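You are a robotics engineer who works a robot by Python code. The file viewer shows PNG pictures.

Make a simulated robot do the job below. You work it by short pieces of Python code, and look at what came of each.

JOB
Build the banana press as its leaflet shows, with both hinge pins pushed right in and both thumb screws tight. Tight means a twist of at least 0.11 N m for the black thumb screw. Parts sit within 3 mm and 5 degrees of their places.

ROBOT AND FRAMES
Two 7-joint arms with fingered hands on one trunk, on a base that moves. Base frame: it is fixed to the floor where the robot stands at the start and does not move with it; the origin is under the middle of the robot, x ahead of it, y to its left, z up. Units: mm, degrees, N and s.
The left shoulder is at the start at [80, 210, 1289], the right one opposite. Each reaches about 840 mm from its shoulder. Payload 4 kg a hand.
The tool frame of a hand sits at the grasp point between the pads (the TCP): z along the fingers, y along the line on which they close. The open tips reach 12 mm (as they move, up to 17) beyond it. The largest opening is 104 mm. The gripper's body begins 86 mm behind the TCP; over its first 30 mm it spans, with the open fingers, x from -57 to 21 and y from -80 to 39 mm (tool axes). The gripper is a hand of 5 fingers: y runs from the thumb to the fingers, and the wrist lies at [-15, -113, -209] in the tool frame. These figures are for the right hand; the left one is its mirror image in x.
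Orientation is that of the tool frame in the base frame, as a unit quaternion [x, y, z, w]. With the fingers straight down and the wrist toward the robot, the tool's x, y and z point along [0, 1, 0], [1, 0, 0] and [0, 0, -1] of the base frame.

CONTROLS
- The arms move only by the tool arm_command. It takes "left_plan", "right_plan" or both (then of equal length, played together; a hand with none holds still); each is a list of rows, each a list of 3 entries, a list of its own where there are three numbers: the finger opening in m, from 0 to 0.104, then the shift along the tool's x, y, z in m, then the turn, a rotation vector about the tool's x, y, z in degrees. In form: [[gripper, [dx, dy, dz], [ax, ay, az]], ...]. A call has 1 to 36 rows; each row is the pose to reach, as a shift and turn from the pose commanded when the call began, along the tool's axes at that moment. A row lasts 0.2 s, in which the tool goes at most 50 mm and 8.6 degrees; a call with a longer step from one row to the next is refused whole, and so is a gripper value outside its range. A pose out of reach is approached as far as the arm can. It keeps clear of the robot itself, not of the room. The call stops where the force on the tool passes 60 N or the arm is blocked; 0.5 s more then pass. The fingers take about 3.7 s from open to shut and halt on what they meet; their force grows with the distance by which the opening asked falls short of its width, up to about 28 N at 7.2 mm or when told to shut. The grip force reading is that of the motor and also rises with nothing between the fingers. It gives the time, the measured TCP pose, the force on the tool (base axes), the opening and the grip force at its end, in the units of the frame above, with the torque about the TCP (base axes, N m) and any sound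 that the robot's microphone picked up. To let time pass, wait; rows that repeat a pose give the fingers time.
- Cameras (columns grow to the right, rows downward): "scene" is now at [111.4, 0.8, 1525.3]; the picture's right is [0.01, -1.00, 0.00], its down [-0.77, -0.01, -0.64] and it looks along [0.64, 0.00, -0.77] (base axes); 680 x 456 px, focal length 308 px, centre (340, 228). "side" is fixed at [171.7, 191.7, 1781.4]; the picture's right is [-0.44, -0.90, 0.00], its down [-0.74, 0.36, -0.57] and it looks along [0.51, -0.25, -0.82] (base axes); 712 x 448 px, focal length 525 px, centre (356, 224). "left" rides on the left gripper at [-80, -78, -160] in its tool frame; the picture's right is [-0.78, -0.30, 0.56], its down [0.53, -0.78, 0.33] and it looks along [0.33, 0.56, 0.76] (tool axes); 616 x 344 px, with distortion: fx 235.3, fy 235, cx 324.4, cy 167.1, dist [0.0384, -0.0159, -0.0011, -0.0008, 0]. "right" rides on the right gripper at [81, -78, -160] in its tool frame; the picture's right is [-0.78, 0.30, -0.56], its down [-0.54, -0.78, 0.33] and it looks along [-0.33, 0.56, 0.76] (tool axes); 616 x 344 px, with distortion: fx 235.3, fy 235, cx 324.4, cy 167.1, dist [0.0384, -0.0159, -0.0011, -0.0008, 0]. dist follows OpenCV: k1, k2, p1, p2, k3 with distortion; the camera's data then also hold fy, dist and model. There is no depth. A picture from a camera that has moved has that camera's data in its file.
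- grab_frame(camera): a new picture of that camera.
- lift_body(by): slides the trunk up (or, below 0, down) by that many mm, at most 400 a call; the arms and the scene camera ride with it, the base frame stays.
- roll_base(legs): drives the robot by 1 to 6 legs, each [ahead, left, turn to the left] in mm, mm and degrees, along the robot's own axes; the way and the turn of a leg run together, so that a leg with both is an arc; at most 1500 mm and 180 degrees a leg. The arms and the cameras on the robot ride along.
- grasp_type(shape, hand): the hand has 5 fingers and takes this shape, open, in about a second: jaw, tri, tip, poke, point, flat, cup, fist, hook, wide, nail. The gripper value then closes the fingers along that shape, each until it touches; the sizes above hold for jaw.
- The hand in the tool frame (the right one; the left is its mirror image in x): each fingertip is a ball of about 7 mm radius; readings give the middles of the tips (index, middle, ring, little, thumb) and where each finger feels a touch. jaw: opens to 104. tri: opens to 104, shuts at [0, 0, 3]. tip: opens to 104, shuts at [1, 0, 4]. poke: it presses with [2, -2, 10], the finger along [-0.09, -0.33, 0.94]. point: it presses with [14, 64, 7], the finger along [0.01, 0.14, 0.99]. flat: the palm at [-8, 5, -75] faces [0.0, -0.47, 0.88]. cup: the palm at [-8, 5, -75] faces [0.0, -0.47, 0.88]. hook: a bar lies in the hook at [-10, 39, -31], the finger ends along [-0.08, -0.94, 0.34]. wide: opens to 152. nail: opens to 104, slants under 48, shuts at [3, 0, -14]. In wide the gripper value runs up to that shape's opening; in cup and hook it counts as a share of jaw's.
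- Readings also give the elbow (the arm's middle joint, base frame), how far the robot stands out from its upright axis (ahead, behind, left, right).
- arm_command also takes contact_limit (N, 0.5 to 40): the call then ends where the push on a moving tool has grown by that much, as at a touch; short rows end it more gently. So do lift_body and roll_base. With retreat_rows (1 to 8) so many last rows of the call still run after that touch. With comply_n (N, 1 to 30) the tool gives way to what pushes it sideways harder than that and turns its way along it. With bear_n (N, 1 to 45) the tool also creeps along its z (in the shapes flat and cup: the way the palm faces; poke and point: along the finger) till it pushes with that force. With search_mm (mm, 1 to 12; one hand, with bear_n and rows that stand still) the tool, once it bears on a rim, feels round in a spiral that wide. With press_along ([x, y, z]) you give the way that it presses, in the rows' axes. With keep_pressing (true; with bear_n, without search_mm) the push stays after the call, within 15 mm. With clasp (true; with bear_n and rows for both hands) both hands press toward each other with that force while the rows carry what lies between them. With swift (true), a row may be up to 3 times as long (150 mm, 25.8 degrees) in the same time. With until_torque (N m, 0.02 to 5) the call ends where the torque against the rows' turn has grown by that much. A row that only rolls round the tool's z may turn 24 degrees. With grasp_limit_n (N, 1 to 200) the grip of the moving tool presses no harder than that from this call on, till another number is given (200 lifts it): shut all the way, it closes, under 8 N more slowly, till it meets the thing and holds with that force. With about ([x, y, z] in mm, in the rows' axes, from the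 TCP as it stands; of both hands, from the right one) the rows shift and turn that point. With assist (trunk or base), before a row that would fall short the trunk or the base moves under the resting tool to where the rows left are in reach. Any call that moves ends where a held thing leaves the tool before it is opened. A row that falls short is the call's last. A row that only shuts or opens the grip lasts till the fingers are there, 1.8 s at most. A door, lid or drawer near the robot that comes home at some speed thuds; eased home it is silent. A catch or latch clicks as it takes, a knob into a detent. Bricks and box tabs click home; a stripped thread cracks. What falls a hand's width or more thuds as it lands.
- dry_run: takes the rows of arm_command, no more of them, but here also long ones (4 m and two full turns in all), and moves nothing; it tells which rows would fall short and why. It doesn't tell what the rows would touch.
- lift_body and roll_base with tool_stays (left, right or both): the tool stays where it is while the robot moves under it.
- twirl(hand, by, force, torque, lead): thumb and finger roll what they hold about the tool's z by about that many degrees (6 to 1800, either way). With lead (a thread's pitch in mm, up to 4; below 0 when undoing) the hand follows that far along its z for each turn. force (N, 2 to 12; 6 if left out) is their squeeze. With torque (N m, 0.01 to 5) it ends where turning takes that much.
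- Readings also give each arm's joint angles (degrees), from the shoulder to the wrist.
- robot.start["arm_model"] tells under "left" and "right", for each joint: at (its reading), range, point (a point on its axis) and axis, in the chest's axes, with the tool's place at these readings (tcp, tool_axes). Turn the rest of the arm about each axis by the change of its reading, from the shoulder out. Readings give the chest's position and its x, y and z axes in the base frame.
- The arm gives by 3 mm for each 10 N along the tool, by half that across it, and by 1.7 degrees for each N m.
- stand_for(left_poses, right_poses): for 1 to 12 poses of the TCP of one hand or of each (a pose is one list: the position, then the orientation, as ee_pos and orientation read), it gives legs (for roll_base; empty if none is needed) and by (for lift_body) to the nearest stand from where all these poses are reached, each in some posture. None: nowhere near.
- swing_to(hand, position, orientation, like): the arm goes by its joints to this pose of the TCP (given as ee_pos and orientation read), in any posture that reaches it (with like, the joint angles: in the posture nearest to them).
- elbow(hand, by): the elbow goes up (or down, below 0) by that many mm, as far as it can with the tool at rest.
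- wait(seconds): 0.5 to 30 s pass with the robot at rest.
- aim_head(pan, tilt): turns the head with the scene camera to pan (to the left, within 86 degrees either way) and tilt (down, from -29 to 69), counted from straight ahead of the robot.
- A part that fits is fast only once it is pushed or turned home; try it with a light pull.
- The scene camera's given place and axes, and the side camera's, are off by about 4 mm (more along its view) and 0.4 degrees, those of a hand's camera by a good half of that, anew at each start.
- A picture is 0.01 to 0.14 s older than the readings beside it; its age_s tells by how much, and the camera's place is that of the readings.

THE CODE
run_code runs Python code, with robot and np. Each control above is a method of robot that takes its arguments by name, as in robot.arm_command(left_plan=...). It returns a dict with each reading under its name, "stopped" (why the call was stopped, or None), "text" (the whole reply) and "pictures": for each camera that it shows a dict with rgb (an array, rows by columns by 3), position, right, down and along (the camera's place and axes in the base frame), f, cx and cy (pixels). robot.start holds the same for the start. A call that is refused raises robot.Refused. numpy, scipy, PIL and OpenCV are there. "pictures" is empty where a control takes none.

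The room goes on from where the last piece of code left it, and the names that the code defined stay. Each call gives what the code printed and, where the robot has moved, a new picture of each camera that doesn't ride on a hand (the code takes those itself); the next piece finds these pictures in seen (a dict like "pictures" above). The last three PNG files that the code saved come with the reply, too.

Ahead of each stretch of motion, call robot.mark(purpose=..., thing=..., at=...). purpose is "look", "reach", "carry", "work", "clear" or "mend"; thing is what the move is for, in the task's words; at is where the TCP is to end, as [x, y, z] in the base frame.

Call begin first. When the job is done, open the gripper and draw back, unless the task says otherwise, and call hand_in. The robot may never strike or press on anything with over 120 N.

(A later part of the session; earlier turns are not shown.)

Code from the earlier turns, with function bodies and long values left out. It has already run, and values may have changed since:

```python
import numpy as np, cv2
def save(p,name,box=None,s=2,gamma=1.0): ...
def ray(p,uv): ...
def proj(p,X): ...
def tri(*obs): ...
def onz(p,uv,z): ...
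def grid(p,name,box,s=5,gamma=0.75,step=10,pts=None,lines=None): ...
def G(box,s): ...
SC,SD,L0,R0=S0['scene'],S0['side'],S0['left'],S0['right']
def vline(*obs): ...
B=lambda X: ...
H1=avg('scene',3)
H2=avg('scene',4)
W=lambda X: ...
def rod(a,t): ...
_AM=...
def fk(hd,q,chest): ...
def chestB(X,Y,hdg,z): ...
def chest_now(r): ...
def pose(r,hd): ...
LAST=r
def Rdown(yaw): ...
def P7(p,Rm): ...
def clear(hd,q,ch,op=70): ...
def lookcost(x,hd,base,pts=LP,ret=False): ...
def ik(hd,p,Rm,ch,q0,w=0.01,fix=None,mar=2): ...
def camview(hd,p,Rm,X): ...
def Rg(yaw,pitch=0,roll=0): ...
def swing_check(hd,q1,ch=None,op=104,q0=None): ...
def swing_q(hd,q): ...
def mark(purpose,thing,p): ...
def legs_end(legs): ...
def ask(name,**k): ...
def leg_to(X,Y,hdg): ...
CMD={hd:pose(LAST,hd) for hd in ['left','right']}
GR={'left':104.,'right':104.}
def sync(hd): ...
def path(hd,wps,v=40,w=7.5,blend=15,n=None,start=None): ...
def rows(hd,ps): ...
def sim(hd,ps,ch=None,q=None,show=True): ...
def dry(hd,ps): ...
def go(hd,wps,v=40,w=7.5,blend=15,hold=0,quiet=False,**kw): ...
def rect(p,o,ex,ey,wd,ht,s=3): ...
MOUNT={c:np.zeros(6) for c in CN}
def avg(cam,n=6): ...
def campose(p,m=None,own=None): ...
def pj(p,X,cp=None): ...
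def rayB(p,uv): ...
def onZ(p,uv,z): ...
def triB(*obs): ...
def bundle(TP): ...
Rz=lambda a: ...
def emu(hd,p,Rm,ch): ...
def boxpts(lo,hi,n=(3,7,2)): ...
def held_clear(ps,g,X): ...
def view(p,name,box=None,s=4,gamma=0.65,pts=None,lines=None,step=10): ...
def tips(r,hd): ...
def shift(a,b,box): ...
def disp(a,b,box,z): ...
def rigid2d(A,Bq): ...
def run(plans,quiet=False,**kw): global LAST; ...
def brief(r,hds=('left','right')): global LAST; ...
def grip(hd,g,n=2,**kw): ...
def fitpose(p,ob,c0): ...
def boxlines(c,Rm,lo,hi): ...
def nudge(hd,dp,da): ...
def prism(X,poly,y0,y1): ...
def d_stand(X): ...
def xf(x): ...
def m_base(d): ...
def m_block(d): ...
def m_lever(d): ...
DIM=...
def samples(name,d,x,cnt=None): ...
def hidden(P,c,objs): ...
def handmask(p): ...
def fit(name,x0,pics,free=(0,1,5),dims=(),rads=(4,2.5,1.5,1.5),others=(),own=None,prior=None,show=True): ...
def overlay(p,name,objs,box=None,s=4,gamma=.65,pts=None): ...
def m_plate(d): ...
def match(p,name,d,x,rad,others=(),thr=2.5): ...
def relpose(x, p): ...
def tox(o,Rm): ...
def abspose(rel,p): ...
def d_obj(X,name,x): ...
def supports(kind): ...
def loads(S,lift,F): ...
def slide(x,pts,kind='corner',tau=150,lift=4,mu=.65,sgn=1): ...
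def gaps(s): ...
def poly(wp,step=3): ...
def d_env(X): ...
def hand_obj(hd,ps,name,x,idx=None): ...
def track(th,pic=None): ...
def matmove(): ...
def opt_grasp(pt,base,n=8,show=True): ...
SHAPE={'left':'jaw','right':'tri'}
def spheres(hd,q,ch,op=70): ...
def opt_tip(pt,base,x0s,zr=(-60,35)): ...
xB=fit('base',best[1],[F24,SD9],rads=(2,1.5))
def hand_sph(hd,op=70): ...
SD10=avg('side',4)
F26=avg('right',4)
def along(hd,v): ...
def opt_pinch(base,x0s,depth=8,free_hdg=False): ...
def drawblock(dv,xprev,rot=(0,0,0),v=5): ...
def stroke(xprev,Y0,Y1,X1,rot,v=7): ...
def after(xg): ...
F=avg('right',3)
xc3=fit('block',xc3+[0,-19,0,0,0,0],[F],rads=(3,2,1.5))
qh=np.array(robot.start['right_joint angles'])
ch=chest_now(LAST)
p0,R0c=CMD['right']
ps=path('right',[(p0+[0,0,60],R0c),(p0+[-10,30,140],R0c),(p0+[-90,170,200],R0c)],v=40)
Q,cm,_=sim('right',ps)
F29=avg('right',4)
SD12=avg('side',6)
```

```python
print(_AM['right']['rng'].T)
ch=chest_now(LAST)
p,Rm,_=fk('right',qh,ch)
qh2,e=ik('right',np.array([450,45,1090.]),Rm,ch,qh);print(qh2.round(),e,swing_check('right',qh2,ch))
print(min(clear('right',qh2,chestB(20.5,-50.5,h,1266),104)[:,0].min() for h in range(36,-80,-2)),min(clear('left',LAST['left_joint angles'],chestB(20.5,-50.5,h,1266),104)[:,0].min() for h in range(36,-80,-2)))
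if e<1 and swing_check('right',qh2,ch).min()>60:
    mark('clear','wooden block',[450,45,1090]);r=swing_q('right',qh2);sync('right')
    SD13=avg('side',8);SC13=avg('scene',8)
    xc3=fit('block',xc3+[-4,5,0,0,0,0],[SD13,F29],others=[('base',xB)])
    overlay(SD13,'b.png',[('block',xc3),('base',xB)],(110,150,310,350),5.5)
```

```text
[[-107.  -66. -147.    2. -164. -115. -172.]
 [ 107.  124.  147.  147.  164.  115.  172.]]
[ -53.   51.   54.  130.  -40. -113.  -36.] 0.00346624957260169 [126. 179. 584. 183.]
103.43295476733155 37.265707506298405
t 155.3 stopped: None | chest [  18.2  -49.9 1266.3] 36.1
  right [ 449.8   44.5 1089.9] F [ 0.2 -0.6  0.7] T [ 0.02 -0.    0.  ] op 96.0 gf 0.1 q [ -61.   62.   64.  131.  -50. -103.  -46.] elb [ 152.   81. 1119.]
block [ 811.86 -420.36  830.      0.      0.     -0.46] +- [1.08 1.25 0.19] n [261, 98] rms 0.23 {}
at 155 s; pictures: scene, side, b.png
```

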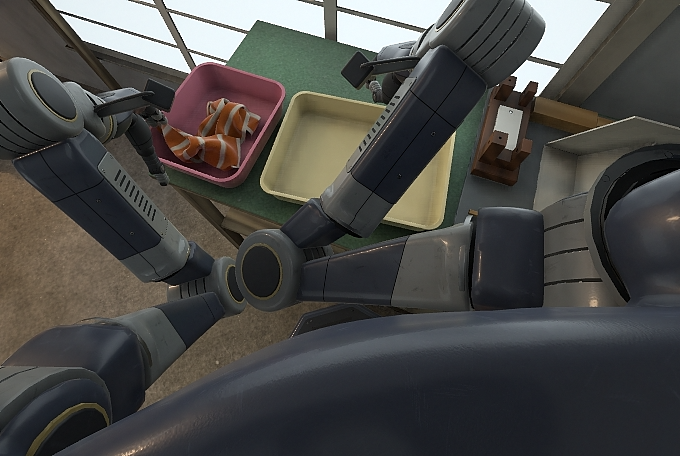

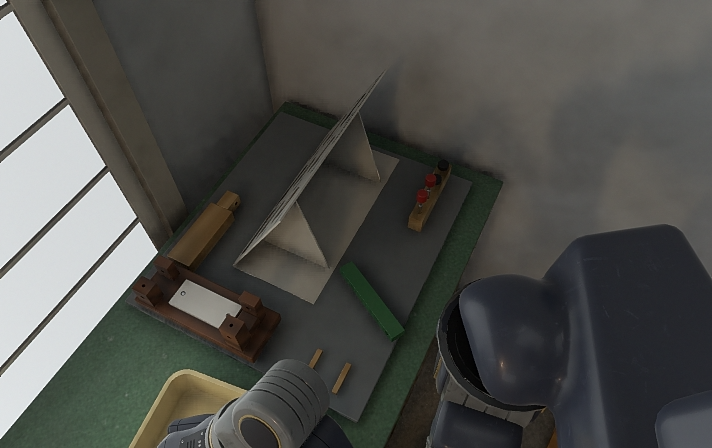

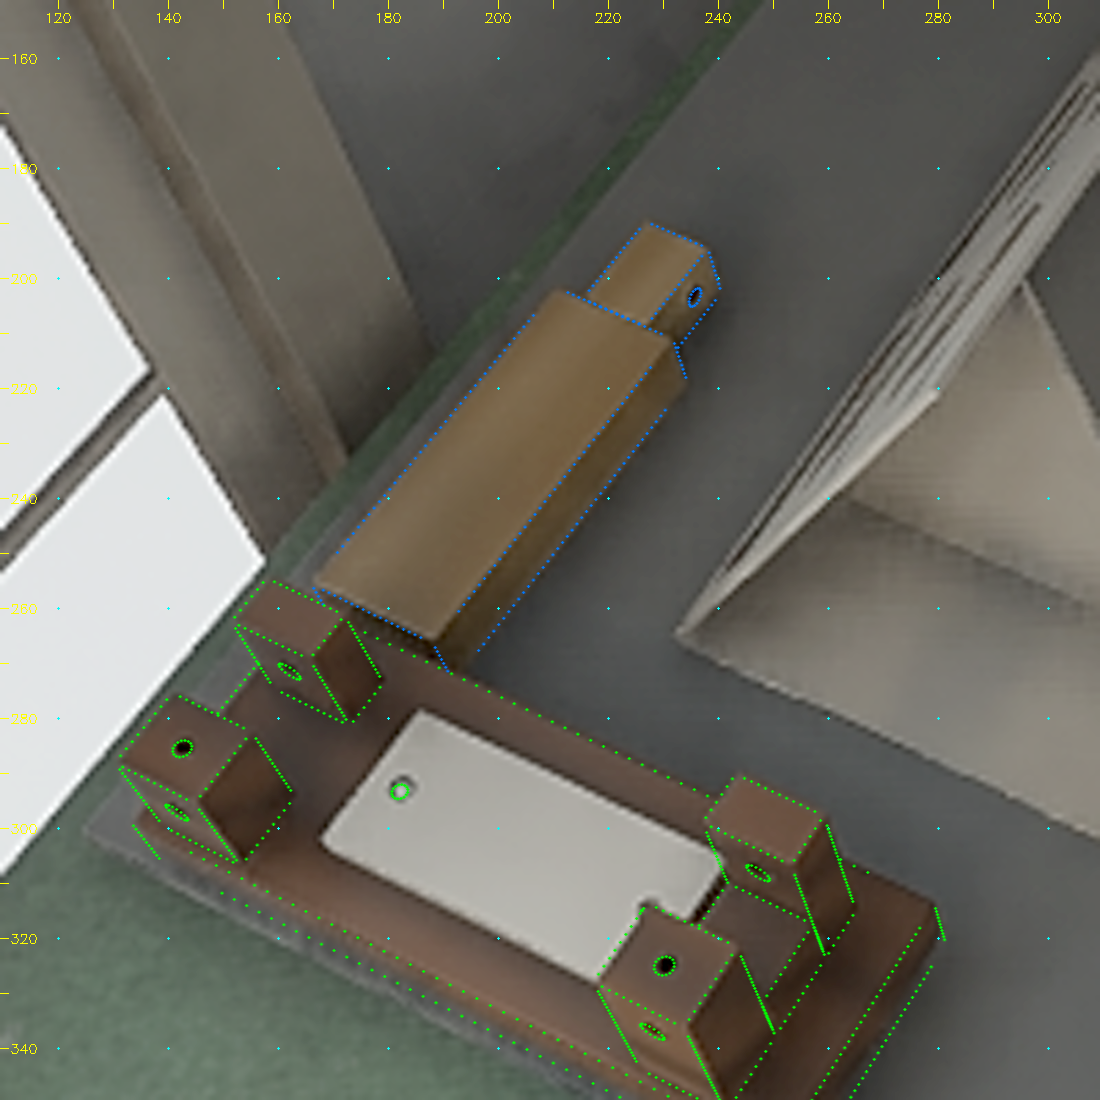

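```python
for k in DIM: print(k,{a:round(float(b),2) for a,b in DIM[k].items()})
print(MOUNT)
view(SD13,'a.png',(215,180,250,215),28,step=5)
view(SD13,'b.png',(125,245,290,360),7,gamma=.5)
view(F29,'c.png',(245,90,365,265),6,gamma=.5)
```

```text
base {'w': 49.1, 'y0': -133.94, 'y1': 134.67, 'h': 33.15, 'yT': 94.85, 'tT': 106.33, 'hT': 84.43, 'yL': -105.18, 'tL': 81.68, 'hL': 59.47, 'g': 15.65, 'xo': 45.46, 'xi': -35.11, 'pw': 16.85, 'xs': 31.12, 'rs': 3.14, 'rh': 4.4, 'br': 60.69, 'ys': 51.98, 'st': 41.18, 'rt': 2.79}
plate {'w': 28.1, 'l': 65.13, 't': 7.9, 'ys': 52.01, 'r': 4.55, 'r2': 4.07, 'ys2': 52.09}
block {'w': 27.85, 'l': 153.53, 'h': 29.4, 'tw': 15.02, 'tl': 43.29, 'tb': 0.0, 'th': 29.88, 'hy': -29.0, 'hz': 14.0, 'r': 4.0}
lever {'w': 14.5, 'l': 90.5, 'h': 20.0, 'hy': 76.0, 'hz': 10.0, 'r': 4.0}
{'scene': array([-4.739,  2.411, -0.911,  0.1  , -0.026,  0.406]), 'side': array([-0.045,  2.703, -1.77 , -0.29 , -0.11 , -0.116]), 'left': array([ 3.138, -0.921,  1.87 ,  0.139, -0.118,  0.007]), 'right': array([ 1.611, -0.857, -2.29 ,  0.075, -0.334, -0.165])}
at 155 s; pictures: a.png, b.png, c.png
```

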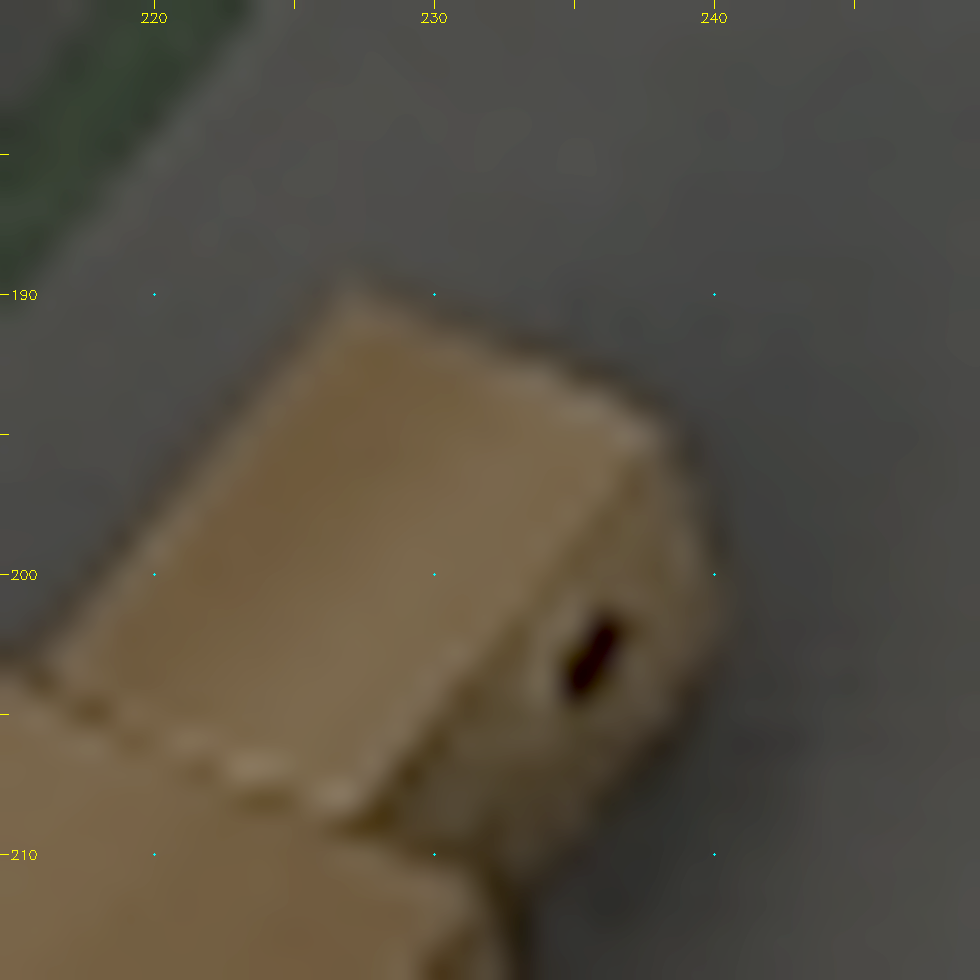

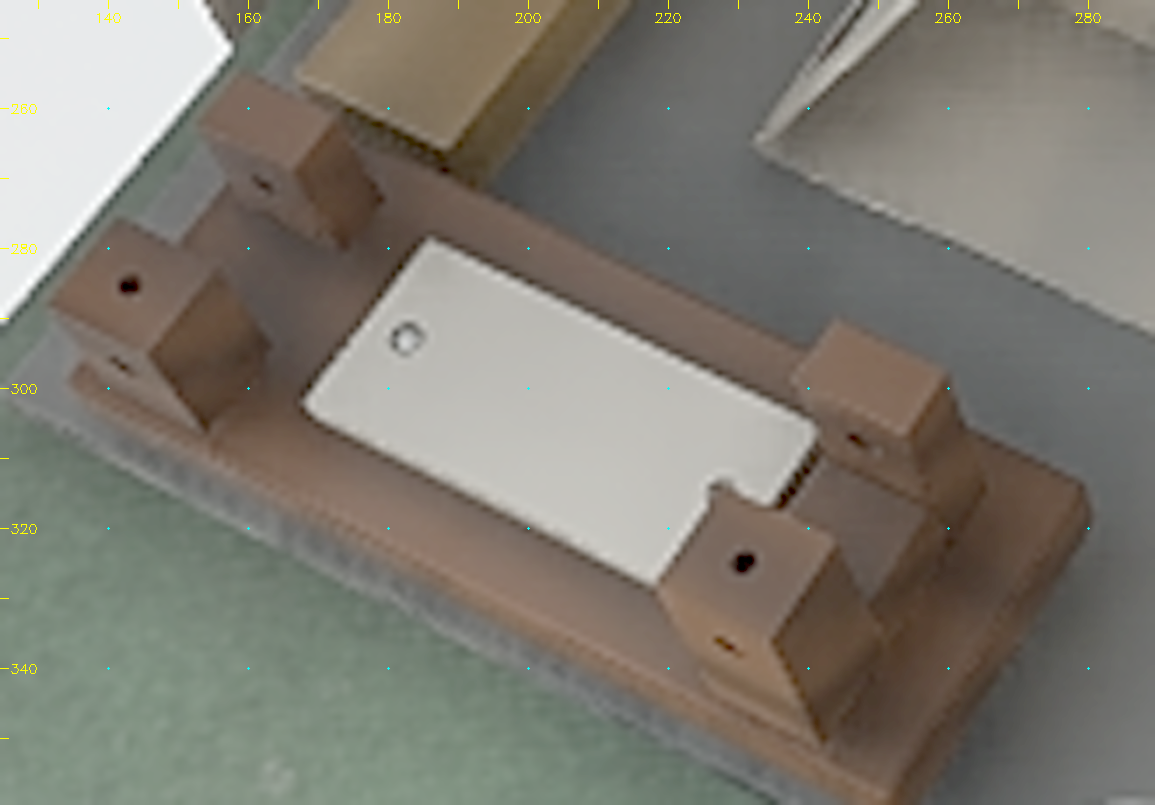

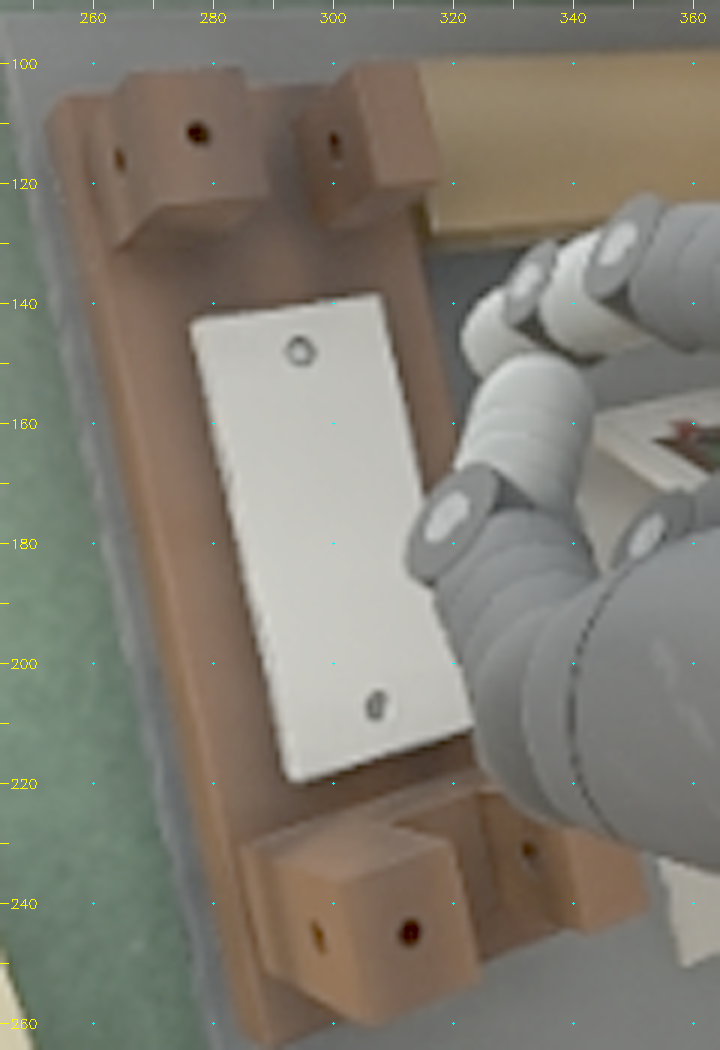

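```python
print(min(clear('right',LAST['right_joint angles'],chestB(20.5,-50.5,h,1266),104).min() for h in range(36,-80,-2)))
pl,_,_=fk('left',LAST['left_joint angles'],chestB(20,-50.5,-78,1266))
mark('reach','wooden block',pl)
r=robot.roll_base(legs=[[0,0,-114]]);brief(r);print(r['text'][:600])
sync('left');sync('right')
```

```text
104.64431220539511
t 160.3 stopped: None | chest [  19.2  -54.9 1267.7] -78.9
  left [ 293.1 -462.  1064.2] F [-0.3  0.1 -0.6] T [-0.01  0.02  0.02] op 103.7 gf 0.1 q [ -16.   32.   18.  121.   -9. -115.   -9.] elb [ 218. -235. 1004.]
  right [ -78.2 -485.  1089.3] F [-0.8  0.7 -0.4] T [-0.01 -0.01  0.  ] op 96.0 gf 0.0 q [ -61.   62.   64.  131.  -50. -103.  -46.] elb [  82. -232. 1123.]
time: 160.3
left_ee_pos: [513.4, -189.0, 1064.2]
left_orientation: [0.912, 0.411, -0.001, -0.001]
left_wrist_force: [-0.3, -0.1, -0.6]
left_torque: [-0.02, 0.01, 0.02]
left_opening: 103.7
left_grasp_force: 0.1
left_shape: jaw
left_fingertips: [[-6.1, 57.4, 3.4], [11.0, 59.6, 4.3], [28.9, 59.4, -0.2], [42.7, 57.0, -19.7], [-0.3, -59.9, 1.8]]
left_joint angles: [-16.2, 32.5, 17.7, 121.3, -9.0, -114.9, -8.6]
left_elbow: [315.7, -53.9, 1004.4]
right_ee_pos: [232.5, -432.8, 1089.3]
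right_orientation: [0.913, 0.408, -0.001, 0.0]
right_wrist_force: [-1.1, 0.1, -0.4]
right_torque: [0.0, -0.01, 0.0]
ri
at 160 s; pictures: scene, side
```

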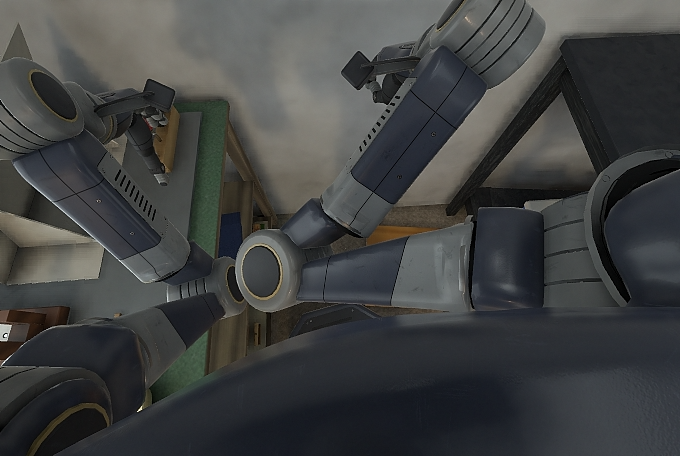

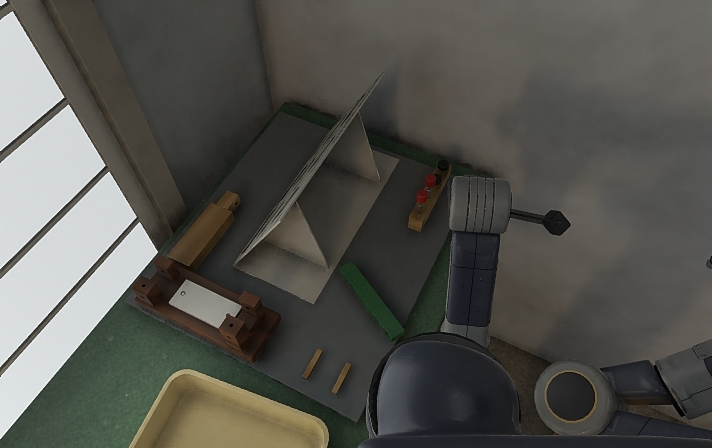

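```python
L2=avg('left',6);SD14=avg('side',8);SC14=avg('scene',4)
print(disp(SD10,SD14,(350,100,385,190),900)[3])
view(L2,'a.png',None,2.2,step=20,pts=np.array([[421,-589,927],[421,-636,927],[421,-688,885],[421,-735,885.]]))
view(SD14,'b.png',(395,150,465,240),11,step=5,pts=np.array([[421,-589,927],[421,-636,927],[421,-688,885],[421,-735,885.]]))
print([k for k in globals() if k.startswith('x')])
```

```text
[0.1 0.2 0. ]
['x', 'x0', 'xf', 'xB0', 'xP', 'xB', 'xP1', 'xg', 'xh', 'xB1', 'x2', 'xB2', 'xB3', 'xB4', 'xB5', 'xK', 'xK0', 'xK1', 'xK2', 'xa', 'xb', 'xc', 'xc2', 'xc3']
at 160 s; pictures: a.png, b.png
```

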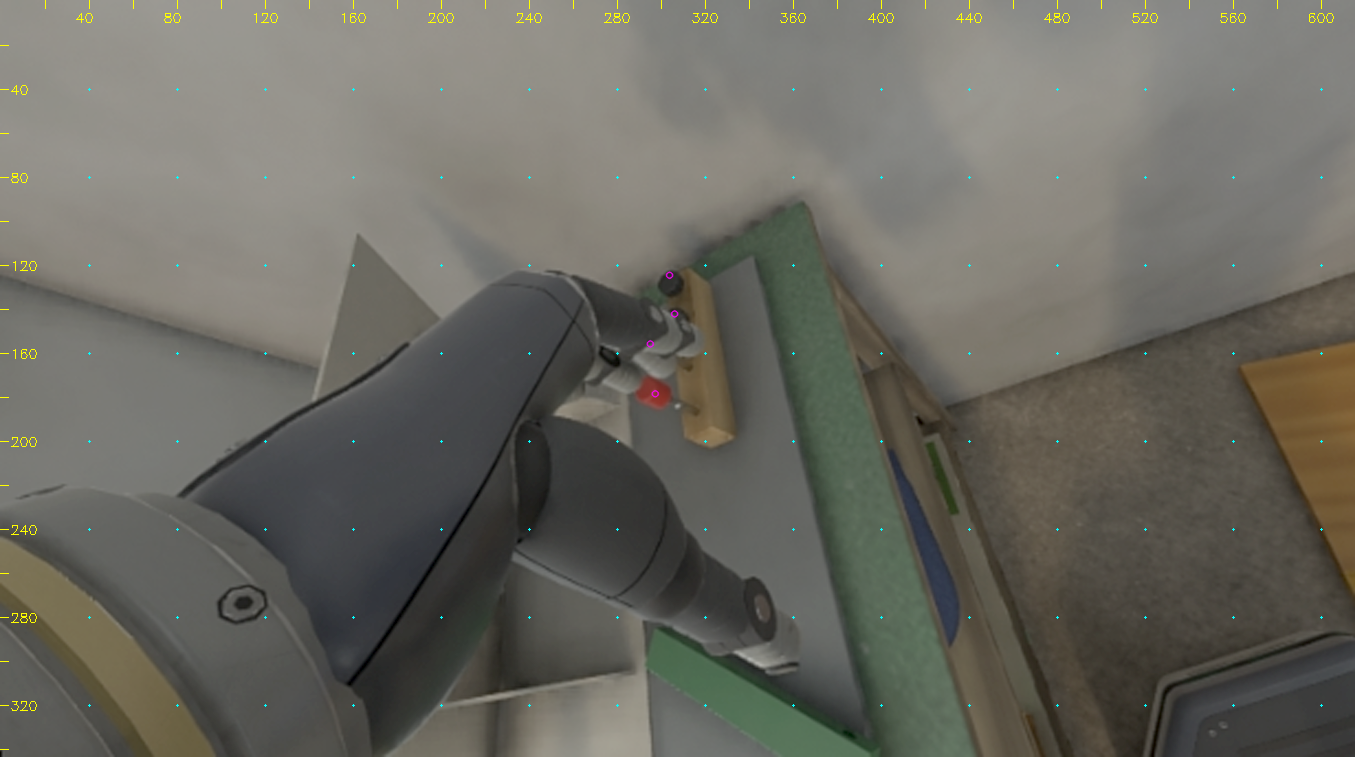

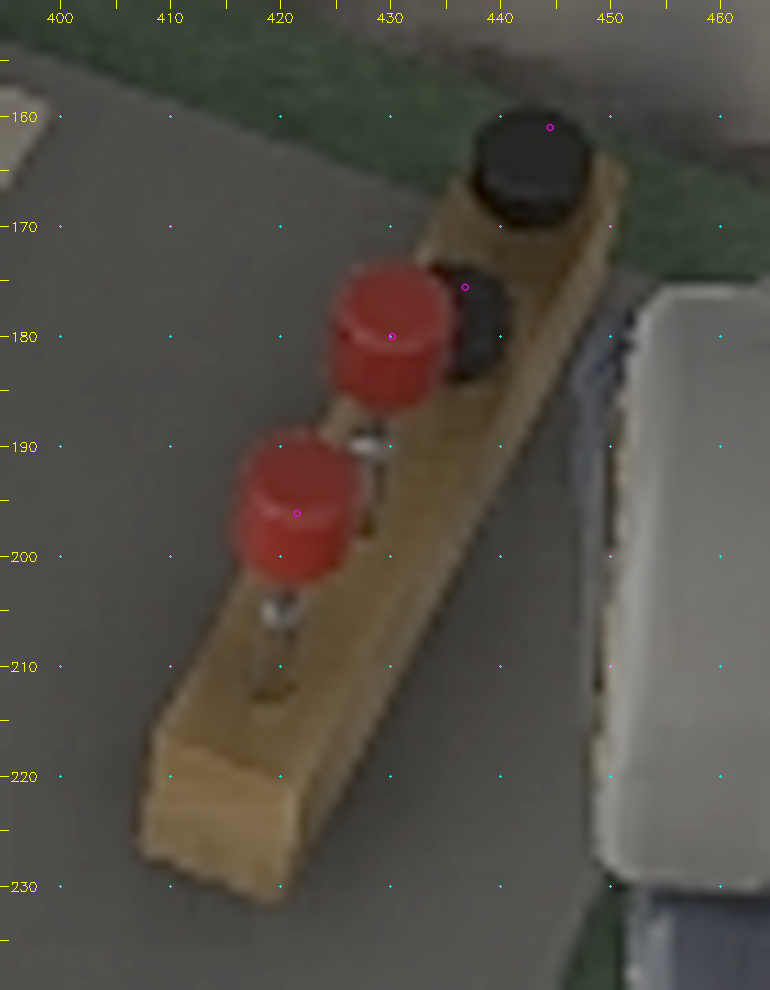

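```python
ch=chest_now(LAST);q0=np.array(LAST['left_joint angles']);print(_AM['left']['rng'].T)
SHAPE['left']='tri'
o,Rk=xf(xc3);pk=o+Rk@[0,63.8,18];print(pk)
for nm,p,Rm in [('pick',pk,Rg(-.5,0,0)),('pickr',pk,Rg(-.5,0,-6)),('up',pk+[0,0,110],Rg(-.5,0,0)),('place',np.array([712,-209,889.]),Rg(90)),('over',np.array([712,-209,975.]),Rg(90))]:
    print(nm)
    for q3 in (-120,-100,-80,-60,-40,-20,0,20):
        best=None
        for s in ([-60,30,q3,60,60,-60,0],[-60,60,q3,60,90,-60,60],[20,60,q3,60,90,-60,-60],[-20,60,q3,70,-q3,-90,-90]):
            q,e=ik('left',p,Rm,ch,s,fix={2:q3})
            if best is None or e<best[1]-.01: best=(q,e)
        q,e=best;print('  ',q.round(),round(e,1),clear('left',q,ch,85).min(0).round(),fk('left',q,ch)[2][3].round())
```

```text
[[-107.  -66. -147.    2. -164. -115. -172.]
 [ 107.  124.  147.  147.  164.  115.  172.]]
[ 812.365 -356.561  848.   ]
pick
   [  66.   76. -120.   33.   68.  -41.   71.] 0.0 [ 32.  20. 338.   5.] [ 529. -140. 1204.]
   [  68.   70. -100.   33.   50.  -47.   67.] 0.0 [ 32.  20. 338.   5.] [ 522. -125. 1169.]
   [ 68.  64. -80.  33.  34. -51.  61.] 0.0 [ 28.  20. 338.   5.] [ 507. -122. 1134.]
   [  66.   59.  -60.   33. -161.   53. -126.] 0.0 [ 20.  20. 338.   5.] [ 489. -131. 1105.]
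   [ 62.  55. -40.  33.   5. -54.  48.] 0.0 [ 11.  20. 338.   5.] [ 470. -148. 1083.]
   [ 56.  52. -20.  33.  -8. -54.  42.] 0.0 [  1.  20. 338.   5.] [ 451. -171. 1070.]
   [ 50.  52.  -0.  33. -21. -53.  36.] 0.0 [-10.  20. 338.   5.] [ 435. -197. 1066.]
   [ 44.  52.  20.  33. -34. -51.  31.] 0.0 [-19.  20. 338.   5.] [ 422. -224. 1070.]
pickr
   [  70.   76. -120.   37.   67.  -36.   74.] 0.0 [ 32.  20. 356.   4.] [ 532. -119. 1205.]
   [  72.   69. -100.   37.   51.  -42.   69.] 0.0 [ 32.  20. 356.   4.] [ 522. -103. 1166.]
   [ 72.  63. -80.  37.  36. -47.  62.] 0.0 [ 32.  20. 356.   4.] [ 506. -101. 1128.]
   [  70.   57.  -60.   37. -158.   50. -126.] 0.0 [ 31.  20. 356.   4.] [ 486. -111. 1096.]
   [ 65.  52. -40.  37.   9. -51.  47.] 0.0 [ 23.  20. 356.   4.] [ 465. -131. 1073.]
   [ 59.  50. -20.  37.  -3. -52.  40.] 0.0 [ 14.  20. 356.   4.] [ 446. -157. 1059.]
   [ 52.  49.   0.  37. -14. -51.  33.] 0.0 [  5.  20. 356.   4.] [ 430. -185. 1055.]
   [ 46.  50.  20.  37. -25. -49.  27.] 0.0 [ -4.  20. 356.   4.] [ 417. -215. 1059.]
up
   [  71.   91. -120.   48.   74.  -50.   70.] 0.0 [ 86.  20. 338. 115.] [ 539. -113. 1282.]
   [  74.   83. -100.   48.   57.  -58.   66.] 0.0 [ 86.  20. 338. 115.] [ 538.  -95. 1232.]
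   [ 74.  74. -80.  48.  40. -65.  59.] 0.0 [ 79.  20. 338. 115.] [ 528.  -94. 1181.]
   [  71.   66.  -60.   48. -156.   69. -128.] 0.0 [ 64.  20. 338. 115.] [ 510. -109. 1137.]
   [ 66.  60. -40.  48.   9. -71.  44.] 0.0 [ 46.  20. 338. 115.] [ 488. -136. 1105.]
   [ 58.  56. -20.  48.  -4. -72.  36.] 0.0 [ 29.  20. 338. 115.] [ 467. -168. 1086.]
   [ 50.  55.   0.  48. -18. -70.  29.] 0.0 [ 11.  20. 338. 115.] [ 446. -203. 1080.]
   [ 42.  56.  20.  48. -31. -67.  23.] 0.0 [ -1.  20. 338. 115.] [ 428. -239. 1086.]
place
   [  70.   96. -145.   77.   86.  -70. -170.] 94.7 [-33. 196. 460.  31.] [ 535. -125. 1314.]
   [  70.   96. -145.   77.   86.  -70. -170.] 94.7 [-33. 196. 460.  31.] [ 535. -125. 1314.]
   [  70.   96. -145.   77.   86.  -70. -170.] 94.7 [-33. 196. 460.  31.] [ 535. -125. 1314.]
   [  70.   96. -145.   77.   86.  -70. -170.] 94.7 [-33. 196. 460.  31.] [ 535. -125. 1314.]
   [  70.   96. -145.   77.   86.  -70. -170.] 94.7 [-33. 196. 460.  31.] [ 535. -125. 1314.]
   [  70.   96. -145.   77.   86.  -70. -170.] 94.7 [-33. 196. 460.  31.] [ 535. -124. 1314.]
   [  71.   95. -144.   77.   85.  -71. -170.] 94.8 [-34. 196. 459.  32.] [ 536. -121. 1312.]
   [ 44.  68. 145.   4. 162. -96. 128.] 93.2 [-39.  71. 371.  22.] [ 466. -262. 1169.]
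over
   [  73.  106. -139.   84.   89.  -78. -170.] 103.7 [  1. 202. 452. 110.] [ 524. -107. 1365.]
   [  73.  106. -138.   84.   89.  -79. -170.] 103.7 [  1. 202. 451. 110.] [ 525. -104. 1362.]
   [  74.  105. -137.   84.   88.  -80. -170.] 103.7 [  1. 202. 451. 110.] [ 526. -102. 1360.]
   [  74.  105. -136.   84.   88.  -80. -170.] 103.8 [  1. 201. 450. 111.] [ 527.  -99. 1357.]
   [  75.  104. -135.   84.   87.  -81. -170.] 103.9 [  1. 201. 450. 111.] [ 528.  -97. 1355.]
   [  75.  104. -134.   84.   87.  -82. -170.] 103.9 [  0. 201. 449. 111.] [ 528.  -94. 1352.]
   [ 27. 106. 145.  72. 162. -54. 133.] 73.2 [ 35. 141. 427. 136.] [ 404. -321. 1368.]
   [ 27. 106. 145.  72. 162. -54. 133.] 73.2 [ 35. 141. 427. 136.] [ 404. -321. 1368.]
at 160 s; pictures: none, as the robot has not moved
```

```python
def allik(hd,p,Rm,ch=None,n=25,op=60,show=True,fix=None):
    ch=ch or chest_now(LAST);rg=_AM[hd]['rng'];rs=np.random.RandomState(1);out=[]
    for i in range(n):
        q,e=ik(hd,p,Rm,ch,rs.uniform(rg[:,0],rg[:,1])*.9,fix=fix)
        if e<.5: out.append(q)
    out.sort(key=lambda q:(q[5]>0,q[2]))
    if show:
        for q in out[::max(1,len(out)//8)]: print('  ',q.round(),clear(hd,q,ch,op).min(0).round(),fk(hd,q,ch)[2][3].round())
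    return out
for pit in (0,-10,10):
    print('place',pit,(Rg(90,pit)@[15,-113,-209]).round());allik('left',np.array([712,-209,889.]),Rg(90,pit))
q=np.array([72,75,-100,45,55,-55,66.])
for yaw in range(0,91,15):
    t=yaw/90;p=(1-t)*(pk+[0,0,120])+t*np.array([712,-209,975.]);q,e=ik('left',p,Rg(yaw),ch,q,w=.1);print(yaw,q.round(),round(e,1),clear('left',q,ch,56).min(0).round())
```

```text
place 0 [ -15. -113.  209.]
   [  69.   55.  -45.   45.    6. -113.  124.] [ 36.  84. 442.  46.] [ 476. -119. 1084.]
   [  49.   50.    6.   45.  -40. -108.  108.] [  5.  84. 442.  46.] [ 426. -198. 1058.]
   [  46.   50.   14.   45.  -46. -106.  106.] [  0.  84. 442.  46.] [ 420. -211. 1060.]
   [ 35.  56.  49.  45. -75. -97. 101.] [-22.  84. 442.  46.] [ 401. -269. 1088.]
   [ 34.  56.  50.  45. -76. -96. 101.] [-23.  84. 442.  46.] [ 401. -271. 1090.]
   [ 32.  58.  57.  45. -82. -94. 100.] [-27.  84. 442.  46.] [ 399. -283. 1100.]
   [  28.   70.   89.   45. -112.  -82.  102.] [-10.  84. 428.  46.] [ 404. -320. 1164.]
   [  65.   90. -145.   45.  -71.   83.  -37.] [ 52.  84. 442.  46.] [ 534. -150. 1283.]
   [ 60.  50. -20.  45. 162. 112. -65.] [ 20.  84. 442.  46.] [ 449. -156. 1062.]
   [ 40.  52.  33.  45. 119. 102. -77.] [-11.  84. 442.  46.] [ 408. -242. 1071.]
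   [ 35.  56.  48.  45. 106.  97. -79.] [-21.  84. 442.  46.] [ 401. -268. 1087.]
   [ 29.  64.  74.  45.  83.  88. -80.] [-23.  84. 442.  46.] [ 399. -305. 1130.]
   [ 29.  71.  92.  45.  64.  80. -78.] [ -7.  84. 426.  46.] [ 405. -322. 1172.]
   [ 29.  73.  96.  45.  60.  79. -77.] [ -3.  84. 424.  46.] [ 408. -324. 1181.]
place -10 [ -15. -148.  186.]
   [  60.   82. -139.   33.   99.  -94.  142.] [ 38.  77. 407.  42.] [ 527. -174. 1244.]
   [  59.   56.  -35.   33.  -10. -113.  122.] [  3.  77. 407.  42.] [ 469. -162. 1086.]
   [  53.   54.  -15.   33.  -28. -111.  117.] [ -7.  77. 407.  42.] [ 450. -185. 1075.]
   [  37.   57.   42.   33.  -79. -100.  109.] [-36.  77. 407.  42.] [ 412. -264. 1092.]
   [ 34.  59.  54.  33. -89. -97. 108.] [-34.  77. 407.  42.] [ 408. -279. 1105.]
   [  31.   68.   86.   33. -120.  -88.  111.] [-24.  77. 407.  42.] [ 411. -310. 1154.]
   [  59.   84. -145.   33.  -76.   92.  -39.] [ 38.  77. 407.  42.] [ 525. -183. 1250.]
   [ 37.  57.  41.  33. 102. 100. -71.] [-36.  77. 407.  42.] [ 412. -263. 1092.]
   [ 36.  57.  44.  33.  99. 100. -71.] [-36.  77. 407.  42.] [ 411. -266. 1095.]
   [ 33.  62.  63.  33.  82.  95. -71.] [-33.  77. 407.  42.] [ 407. -289. 1117.]
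   [ 33.  62.  64.  33.  81.  94. -71.] [-32.  77. 407.  42.] [ 407. -291. 1119.]
   [ 32.  64.  72.  33.  74.  92. -71.] [-30.  77. 407.  42.] [ 407. -299. 1130.]
   [ 31.  69.  89.  33.  57.  88. -69.] [-22.  77. 407.  42.] [ 412. -311. 1159.]
   [ 31.  69.  91.  33.  55.  87. -69.] [-21.  77. 407.  42.] [ 413. -312. 1162.]
place 10 [-15. -75. 225.]
   [  74.   52.  -43.   53.   10. -111.  122.] [ 63.  89. 480.  40.] [ 468.  -94. 1072.]
   [  45.   48.   24.   53.  -45. -104.  100.] [ 22.  89. 480.  40.] [ 411. -215. 1054.]
   [ 34.  55.  53.  53. -68. -95.  94.] [  1.  89. 478.  40.] [ 398. -270. 1086.]
   [ 28.  69.  87.  53. -99. -80.  92.] [  2.  89. 429.  40.] [ 402. -319. 1160.]
   [  71.   94. -145.   53.  -66.   73.  -38.] [ 63.  89. 480.  40.] [ 537. -118. 1307.]
   [ 42.  50.  32.  53. 129. 102. -82.] [ 16.  89. 480.  40.] [ 406. -231. 1061.]
   [ 28.  71.  90.  53.  78.  78. -88.] [  5.  89. 426.  40.] [ 403. -322. 1168.]
   [ 29.  76. 101.  53.  66.  73. -86.] [ 17.  89. 421.  40.] [ 412. -327. 1200.]
0 [ 75.  83. -98.  48.  56. -60.  66.] 0.0 [ 95.  27. 337. 125.]
15 [ 75.  83. -99.  53.  53. -70.  82.] 0.1 [ 87.  44. 343. 126.]
30 [ 76.  84. -99.  55.  52. -81.  96.] 0.1 [ 80.  76. 356. 127.]
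45 [ 76.  83. -98.  56.  54. -90. 108.] 0.1 [ 71.  99. 377. 128.]
60 [ 76.  83. -97.  55.  56. -98. 119.] 0.0 [ 68.  95. 406. 130.]
75 [  77.   82.  -95.   54.   58. -106.  130.] 0.0 [ 72.  84. 425. 131.]
90 [  79.   81.  -92.   53.   61. -112.  140.] 0.0 [ 83.  84. 442. 132.]
at 160 s; pictures: none, as the robot has not moved
```

```python
for p in ([800,-340,1000],[790,-250,1030],[770,-180,1050],[720,-120,1080],[740,-200,1130],[760,-280,1160]):
  for q3 in (-100,-125):
    q,e=ik('left',np.array(p,float),Rg(0),ch,[75,85,q3,50,60,-60,66],fix={2:q3})
    tr=np.array([fk('left',q0+t*(q-q0),ch)[0] for t in np.linspace(0,1,7)])
    print(p,q.round(),round(e,1),swing_check('left',q,ch),tr[1:-1].round().tolist())
```

```text
[800, -340, 1000] [  79.   88. -100.   57.   59.  -63.   68.] 0.0 [-14.  28. 120. 129.] [[291.0, -540.0, 1118.0], [309.0, -593.0, 1141.0], [366.0, -621.0, 1124.0], [478.0, -606.0, 1075.0], [636.0, -521.0, 1023.0]]
[800, -340, 1000] [  74.  100. -125.   57.   81.  -50.   73.] 0.0 [-17.  28. 102. 129.] [[253.0, -552.0, 1137.0], [232.0, -606.0, 1160.0], [269.0, -633.0, 1119.0], [392.0, -622.0, 1044.0], [588.0, -535.0, 989.0]]
[790, -250, 1030] [  96.   93. -100.   72.   62.  -62.   65.] 0.0 [ -9.  50. 149. 129.] [[310.0, -535.0, 1136.0], [345.0, -579.0, 1179.0], [411.0, -595.0, 1175.0], [522.0, -565.0, 1131.0], [664.0, -457.0, 1072.0]]
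[790, -250, 1030] [  90.  109. -125.   72.   82.  -46.   72.] 0.0 [ -9.  50. 120. 129.] [[272.0, -551.0, 1162.0], [263.0, -600.0, 1210.0], [305.0, -622.0, 1180.0], [429.0, -599.0, 1104.0], [614.0, -485.0, 1038.0]]
[770, -180, 1050] [ 105.  110. -116.   83.   78.  -48.   67.] 1.1 [ -3.  70. 145. 129.] [[301.0, -544.0, 1172.0], [319.0, -585.0, 1236.0], [372.0, -599.0, 1225.0], [489.0, -562.0, 1158.0], [647.0, -430.0, 1084.0]]
[770, -180, 1050] [ 102.  115. -125.   83.   84.  -41.   69.] 0.0 [ -2.  70. 136. 129.] [[286.0, -550.0, 1182.0], [286.0, -592.0, 1246.0], [329.0, -608.0, 1222.0], [452.0, -574.0, 1142.0], [627.0, -439.0, 1068.0]]
[720, -120, 1080] [ 105.  122. -126.   89.   89.  -46.   67.] 38.5 [ -5. 101. 153. 129.] [[287.0, -546.0, 1192.0], [285.0, -581.0, 1262.0], [327.0, -591.0, 1236.0], [451.0, -549.0, 1152.0], [618.0, -401.0, 1079.0]]
[720, -120, 1080] [ 105.  122. -126.   89.   89.  -46.   67.] 38.5 [ -5. 101. 153. 129.] [[287.0, -546.0, 1192.0], [285.0, -581.0, 1262.0], [327.0, -591.0, 1236.0], [450.0, -549.0, 1152.0], [618.0, -401.0, 1078.0]]
[740, -200, 1130] [105.  83. -67.  87.  50. -91.  52.] 2.3 [ 60. 100. 226. 129.] [[346.0, -503.0, 1122.0], [416.0, -519.0, 1167.0], [498.0, -503.0, 1190.0], [588.0, -452.0, 1187.0], [677.0, -353.0, 1164.0]]
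[740, -200, 1130] [105.  84. -69.  87.  52. -90.  53.] 4.3 [ 60.  99. 223. 129.] [[344.0, -505.0, 1124.0], [413.0, -522.0, 1170.0], [494.0, -507.0, 1193.0], [585.0, -457.0, 1189.0], [676.0, -357.0, 1164.0]]
[760, -280, 1160] [  93.  114. -100.   74.   82.  -69.   64.] 0.0 [ 54.  80. 152. 129.] [[295.0, -539.0, 1162.0], [314.0, -578.0, 1227.0], [367.0, -591.0, 1236.0], [474.0, -564.0, 1203.0], [621.0, -468.0, 1166.0]]
[760, -280, 1160] [  90.  122. -113.   74.   94.  -60.   65.] 0.4 [ 35.  80. 141. 129.] [[275.0, -547.0, 1176.0], [273.0, -586.0, 1242.0], [315.0, -601.0, 1235.0], [430.0, -578.0, 1186.0], [599.0, -479.0, 1146.0]]
at 160 s; pictures: none, as the robot has not moved
```

```python
qp,e=ik('left',np.array([806,-345,985.]),Rg(0),ch,[75,85,-115,50,60,-60,66],fix={2:-118});print(qp.round())
for p,yaw in (([600,-230,1150],-20),([640,-200,1120],-20),([680,-220,1150],-15),([700,-280,1180],-15),([740,-260,1170],-10)):
  for q3 in (0,-30,-60,-80):
    q,e=ik('left',np.array(p,float),Rg(yaw),ch,[75,60,q3,90,30,-90,50],fix={2:q3})
    print(p,q.round(),round(e,1),swing_check('left',q,ch),swing_check('left',qp,ch,q0=q))
```

```text
[  75.   94. -118.   54.   74.  -53.   71.]
[600, -230, 1150] [ 101.   66.  -46.  115.   47. -113.   39.] 1.8 [ 75. 239. 266. 127.] [ -8.  22. 340. 119.]
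[600, -230, 1150] [ 101.   66.  -46.  115.   47. -113.   39.] 0.6 [ 75. 239. 265. 127.] [ -8.  22. 340. 119.]
[600, -230, 1150] [ 105.   71.  -52.  115.   53. -108.   44.] 0.3 [ 77. 239. 262. 128.] [-11.  22. 347. 122.]
[600, -230, 1150] [ 105.   72.  -53.  115.   53. -108.   44.] 1.1 [ 77. 239. 261. 128.] [-11.  22. 347. 122.]
[640, -200, 1120] [  93.   51.  -30.  110.   30. -113.   16.] 2.4 [ 17. 198. 272. 123.] [-11.  22. 327. 114.]
[640, -200, 1120] [  95.   52.  -32.  110.   31. -113.   18.] 0.2 [ 21. 199. 271. 124.] [-12.  22. 330. 113.]
[640, -200, 1120] [ 105.   59.  -46.  110.   42. -106.   27.] 0.5 [ 42. 199. 266. 126.] [-10.  22. 347. 110.]
[640, -200, 1120] [ 105.   60.  -46.  110.   42. -106.   28.] 1.3 [ 41. 199. 266. 126.] [-11.  22. 348. 110.]
[680, -220, 1150] [  86.   59.  -27.  100.   25. -113.   19.] 2.3 [ 26. 158. 266. 127.] [ 12.  22. 317. 132.]
[680, -220, 1150] [  88.   60.  -30.  100.   27. -113.   22.] 0.0 [ 32. 159. 265. 127.] [ 13.  22. 321. 131.]
[680, -220, 1150] [105.  75. -55.  99.  51. -99.  39.] 0.2 [ 64. 159. 247. 129.] [ 26.  22. 349. 132.]
[680, -220, 1150] [105.  76. -56.  99.  51. -99.  39.] 1.1 [ 64. 159. 247. 129.] [ 27.  22. 349. 132.]
[700, -280, 1180] [  72.   65.  -20.   89.   16. -113.   19.] 2.7 [ 31. 134. 257. 129.] [ 38.  22. 290. 142.]
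[700, -280, 1180] [  78.   69.  -30.   88.   25. -111.   26.] 0.0 [ 44. 135. 251. 129.] [ 38.  22. 305. 142.]
[700, -280, 1180] [ 96.  86. -60.  88.  55. -95.  45.] 0.0 [ 82. 135. 221. 129.] [ 56.  22. 347. 142.]
[700, -280, 1180] [103. 105. -80.  88.  76. -77.  53.] 0.0 [ 72. 135. 195. 129.] [ 84.  22. 349. 142.]
[740, -260, 1170] [  60.   64.   -0.   81.   -6. -109.    5.] 0.0 [ -0.  99. 260. 129.] [ 61.  22. 270. 142.]
[740, -260, 1170] [  80.   69.  -30.   81.   22. -106.   25.] 0.0 [ 33.  99. 246. 129.] [ 56.  22. 312. 142.]
[740, -260, 1170] [ 96.  85. -60.  81.  52. -93.  43.] 0.0 [ 77.  99. 216. 129.] [ 70.  22. 349. 142.]
[740, -260, 1170] [102. 101. -80.  81.  71. -78.  51.] 0.0 [ 73.  99. 188. 129.] [ 85.  22. 349. 142.]
at 160 s; pictures: none, as the robot has not moved
```

```python
q1,e=ik('left',np.array([755,-280,1175.]),Rg(-8),ch,[95,90,-70,80,60,-85,50],fix={2:-72});print(q1.round(),e,swing_check('left',q1,ch))
qp,e=ik('left',np.array([790,-340,1000.]),Rg(0),ch,[75,85,-115,50,60,-60,66],fix={2:-120})
mark('reach','wooden block',pk)
r=robot.grasp_type(shape='tri',hand='left');LAST=r;GR['left']=104
r=swing_q('left',q1);c=swing_check('left',qp);print(c)
if not r['stopped'] and c[0]>45 and c[1]>25:
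    r=swing_q('left',qp)
sync('left')
L3=avg('left',5);SD15=avg('side',4);print(disp(SD10,SD15,(350,100,385,190),900)[3])
overlay(L3,'a.png',[('block',xc3),('base',xB)],None,2.2)
```

```text
[ 94.  95. -72.  75.  62. -85.  49.] 0.00033175336529258357 [ 75.  82. 189. 129.]
t 165.8 stopped: None | chest [  20.3  -53.6 1264.2] -78.9
  left [ 754.2 -280.6 1174.2] F [-0.  -0.2  0.1] T [0.03 0.02 0.  ] op 102.2 gf 0.0 q [ 94.  93. -68.  76.  59. -87.  48.] elb [ 524.    7. 1274.]
[ 77.  37. 355. 152.]
t 167.8 stopped: None | chest [  20.1  -53.2 1265.9] -78.9
  left [ 790.9 -338.1  996.2] F [-0.1  0.4 -0.5] T [-0.01 -0.03 -0.03] op 102.2 gf 0.0 q [  78.   96. -115.   61.   71.  -56.   74.] elb [ 537.  -74. 1307.]
[0.1 0.3 0. ]
at 168 s; pictures: scene, side, a.png
```

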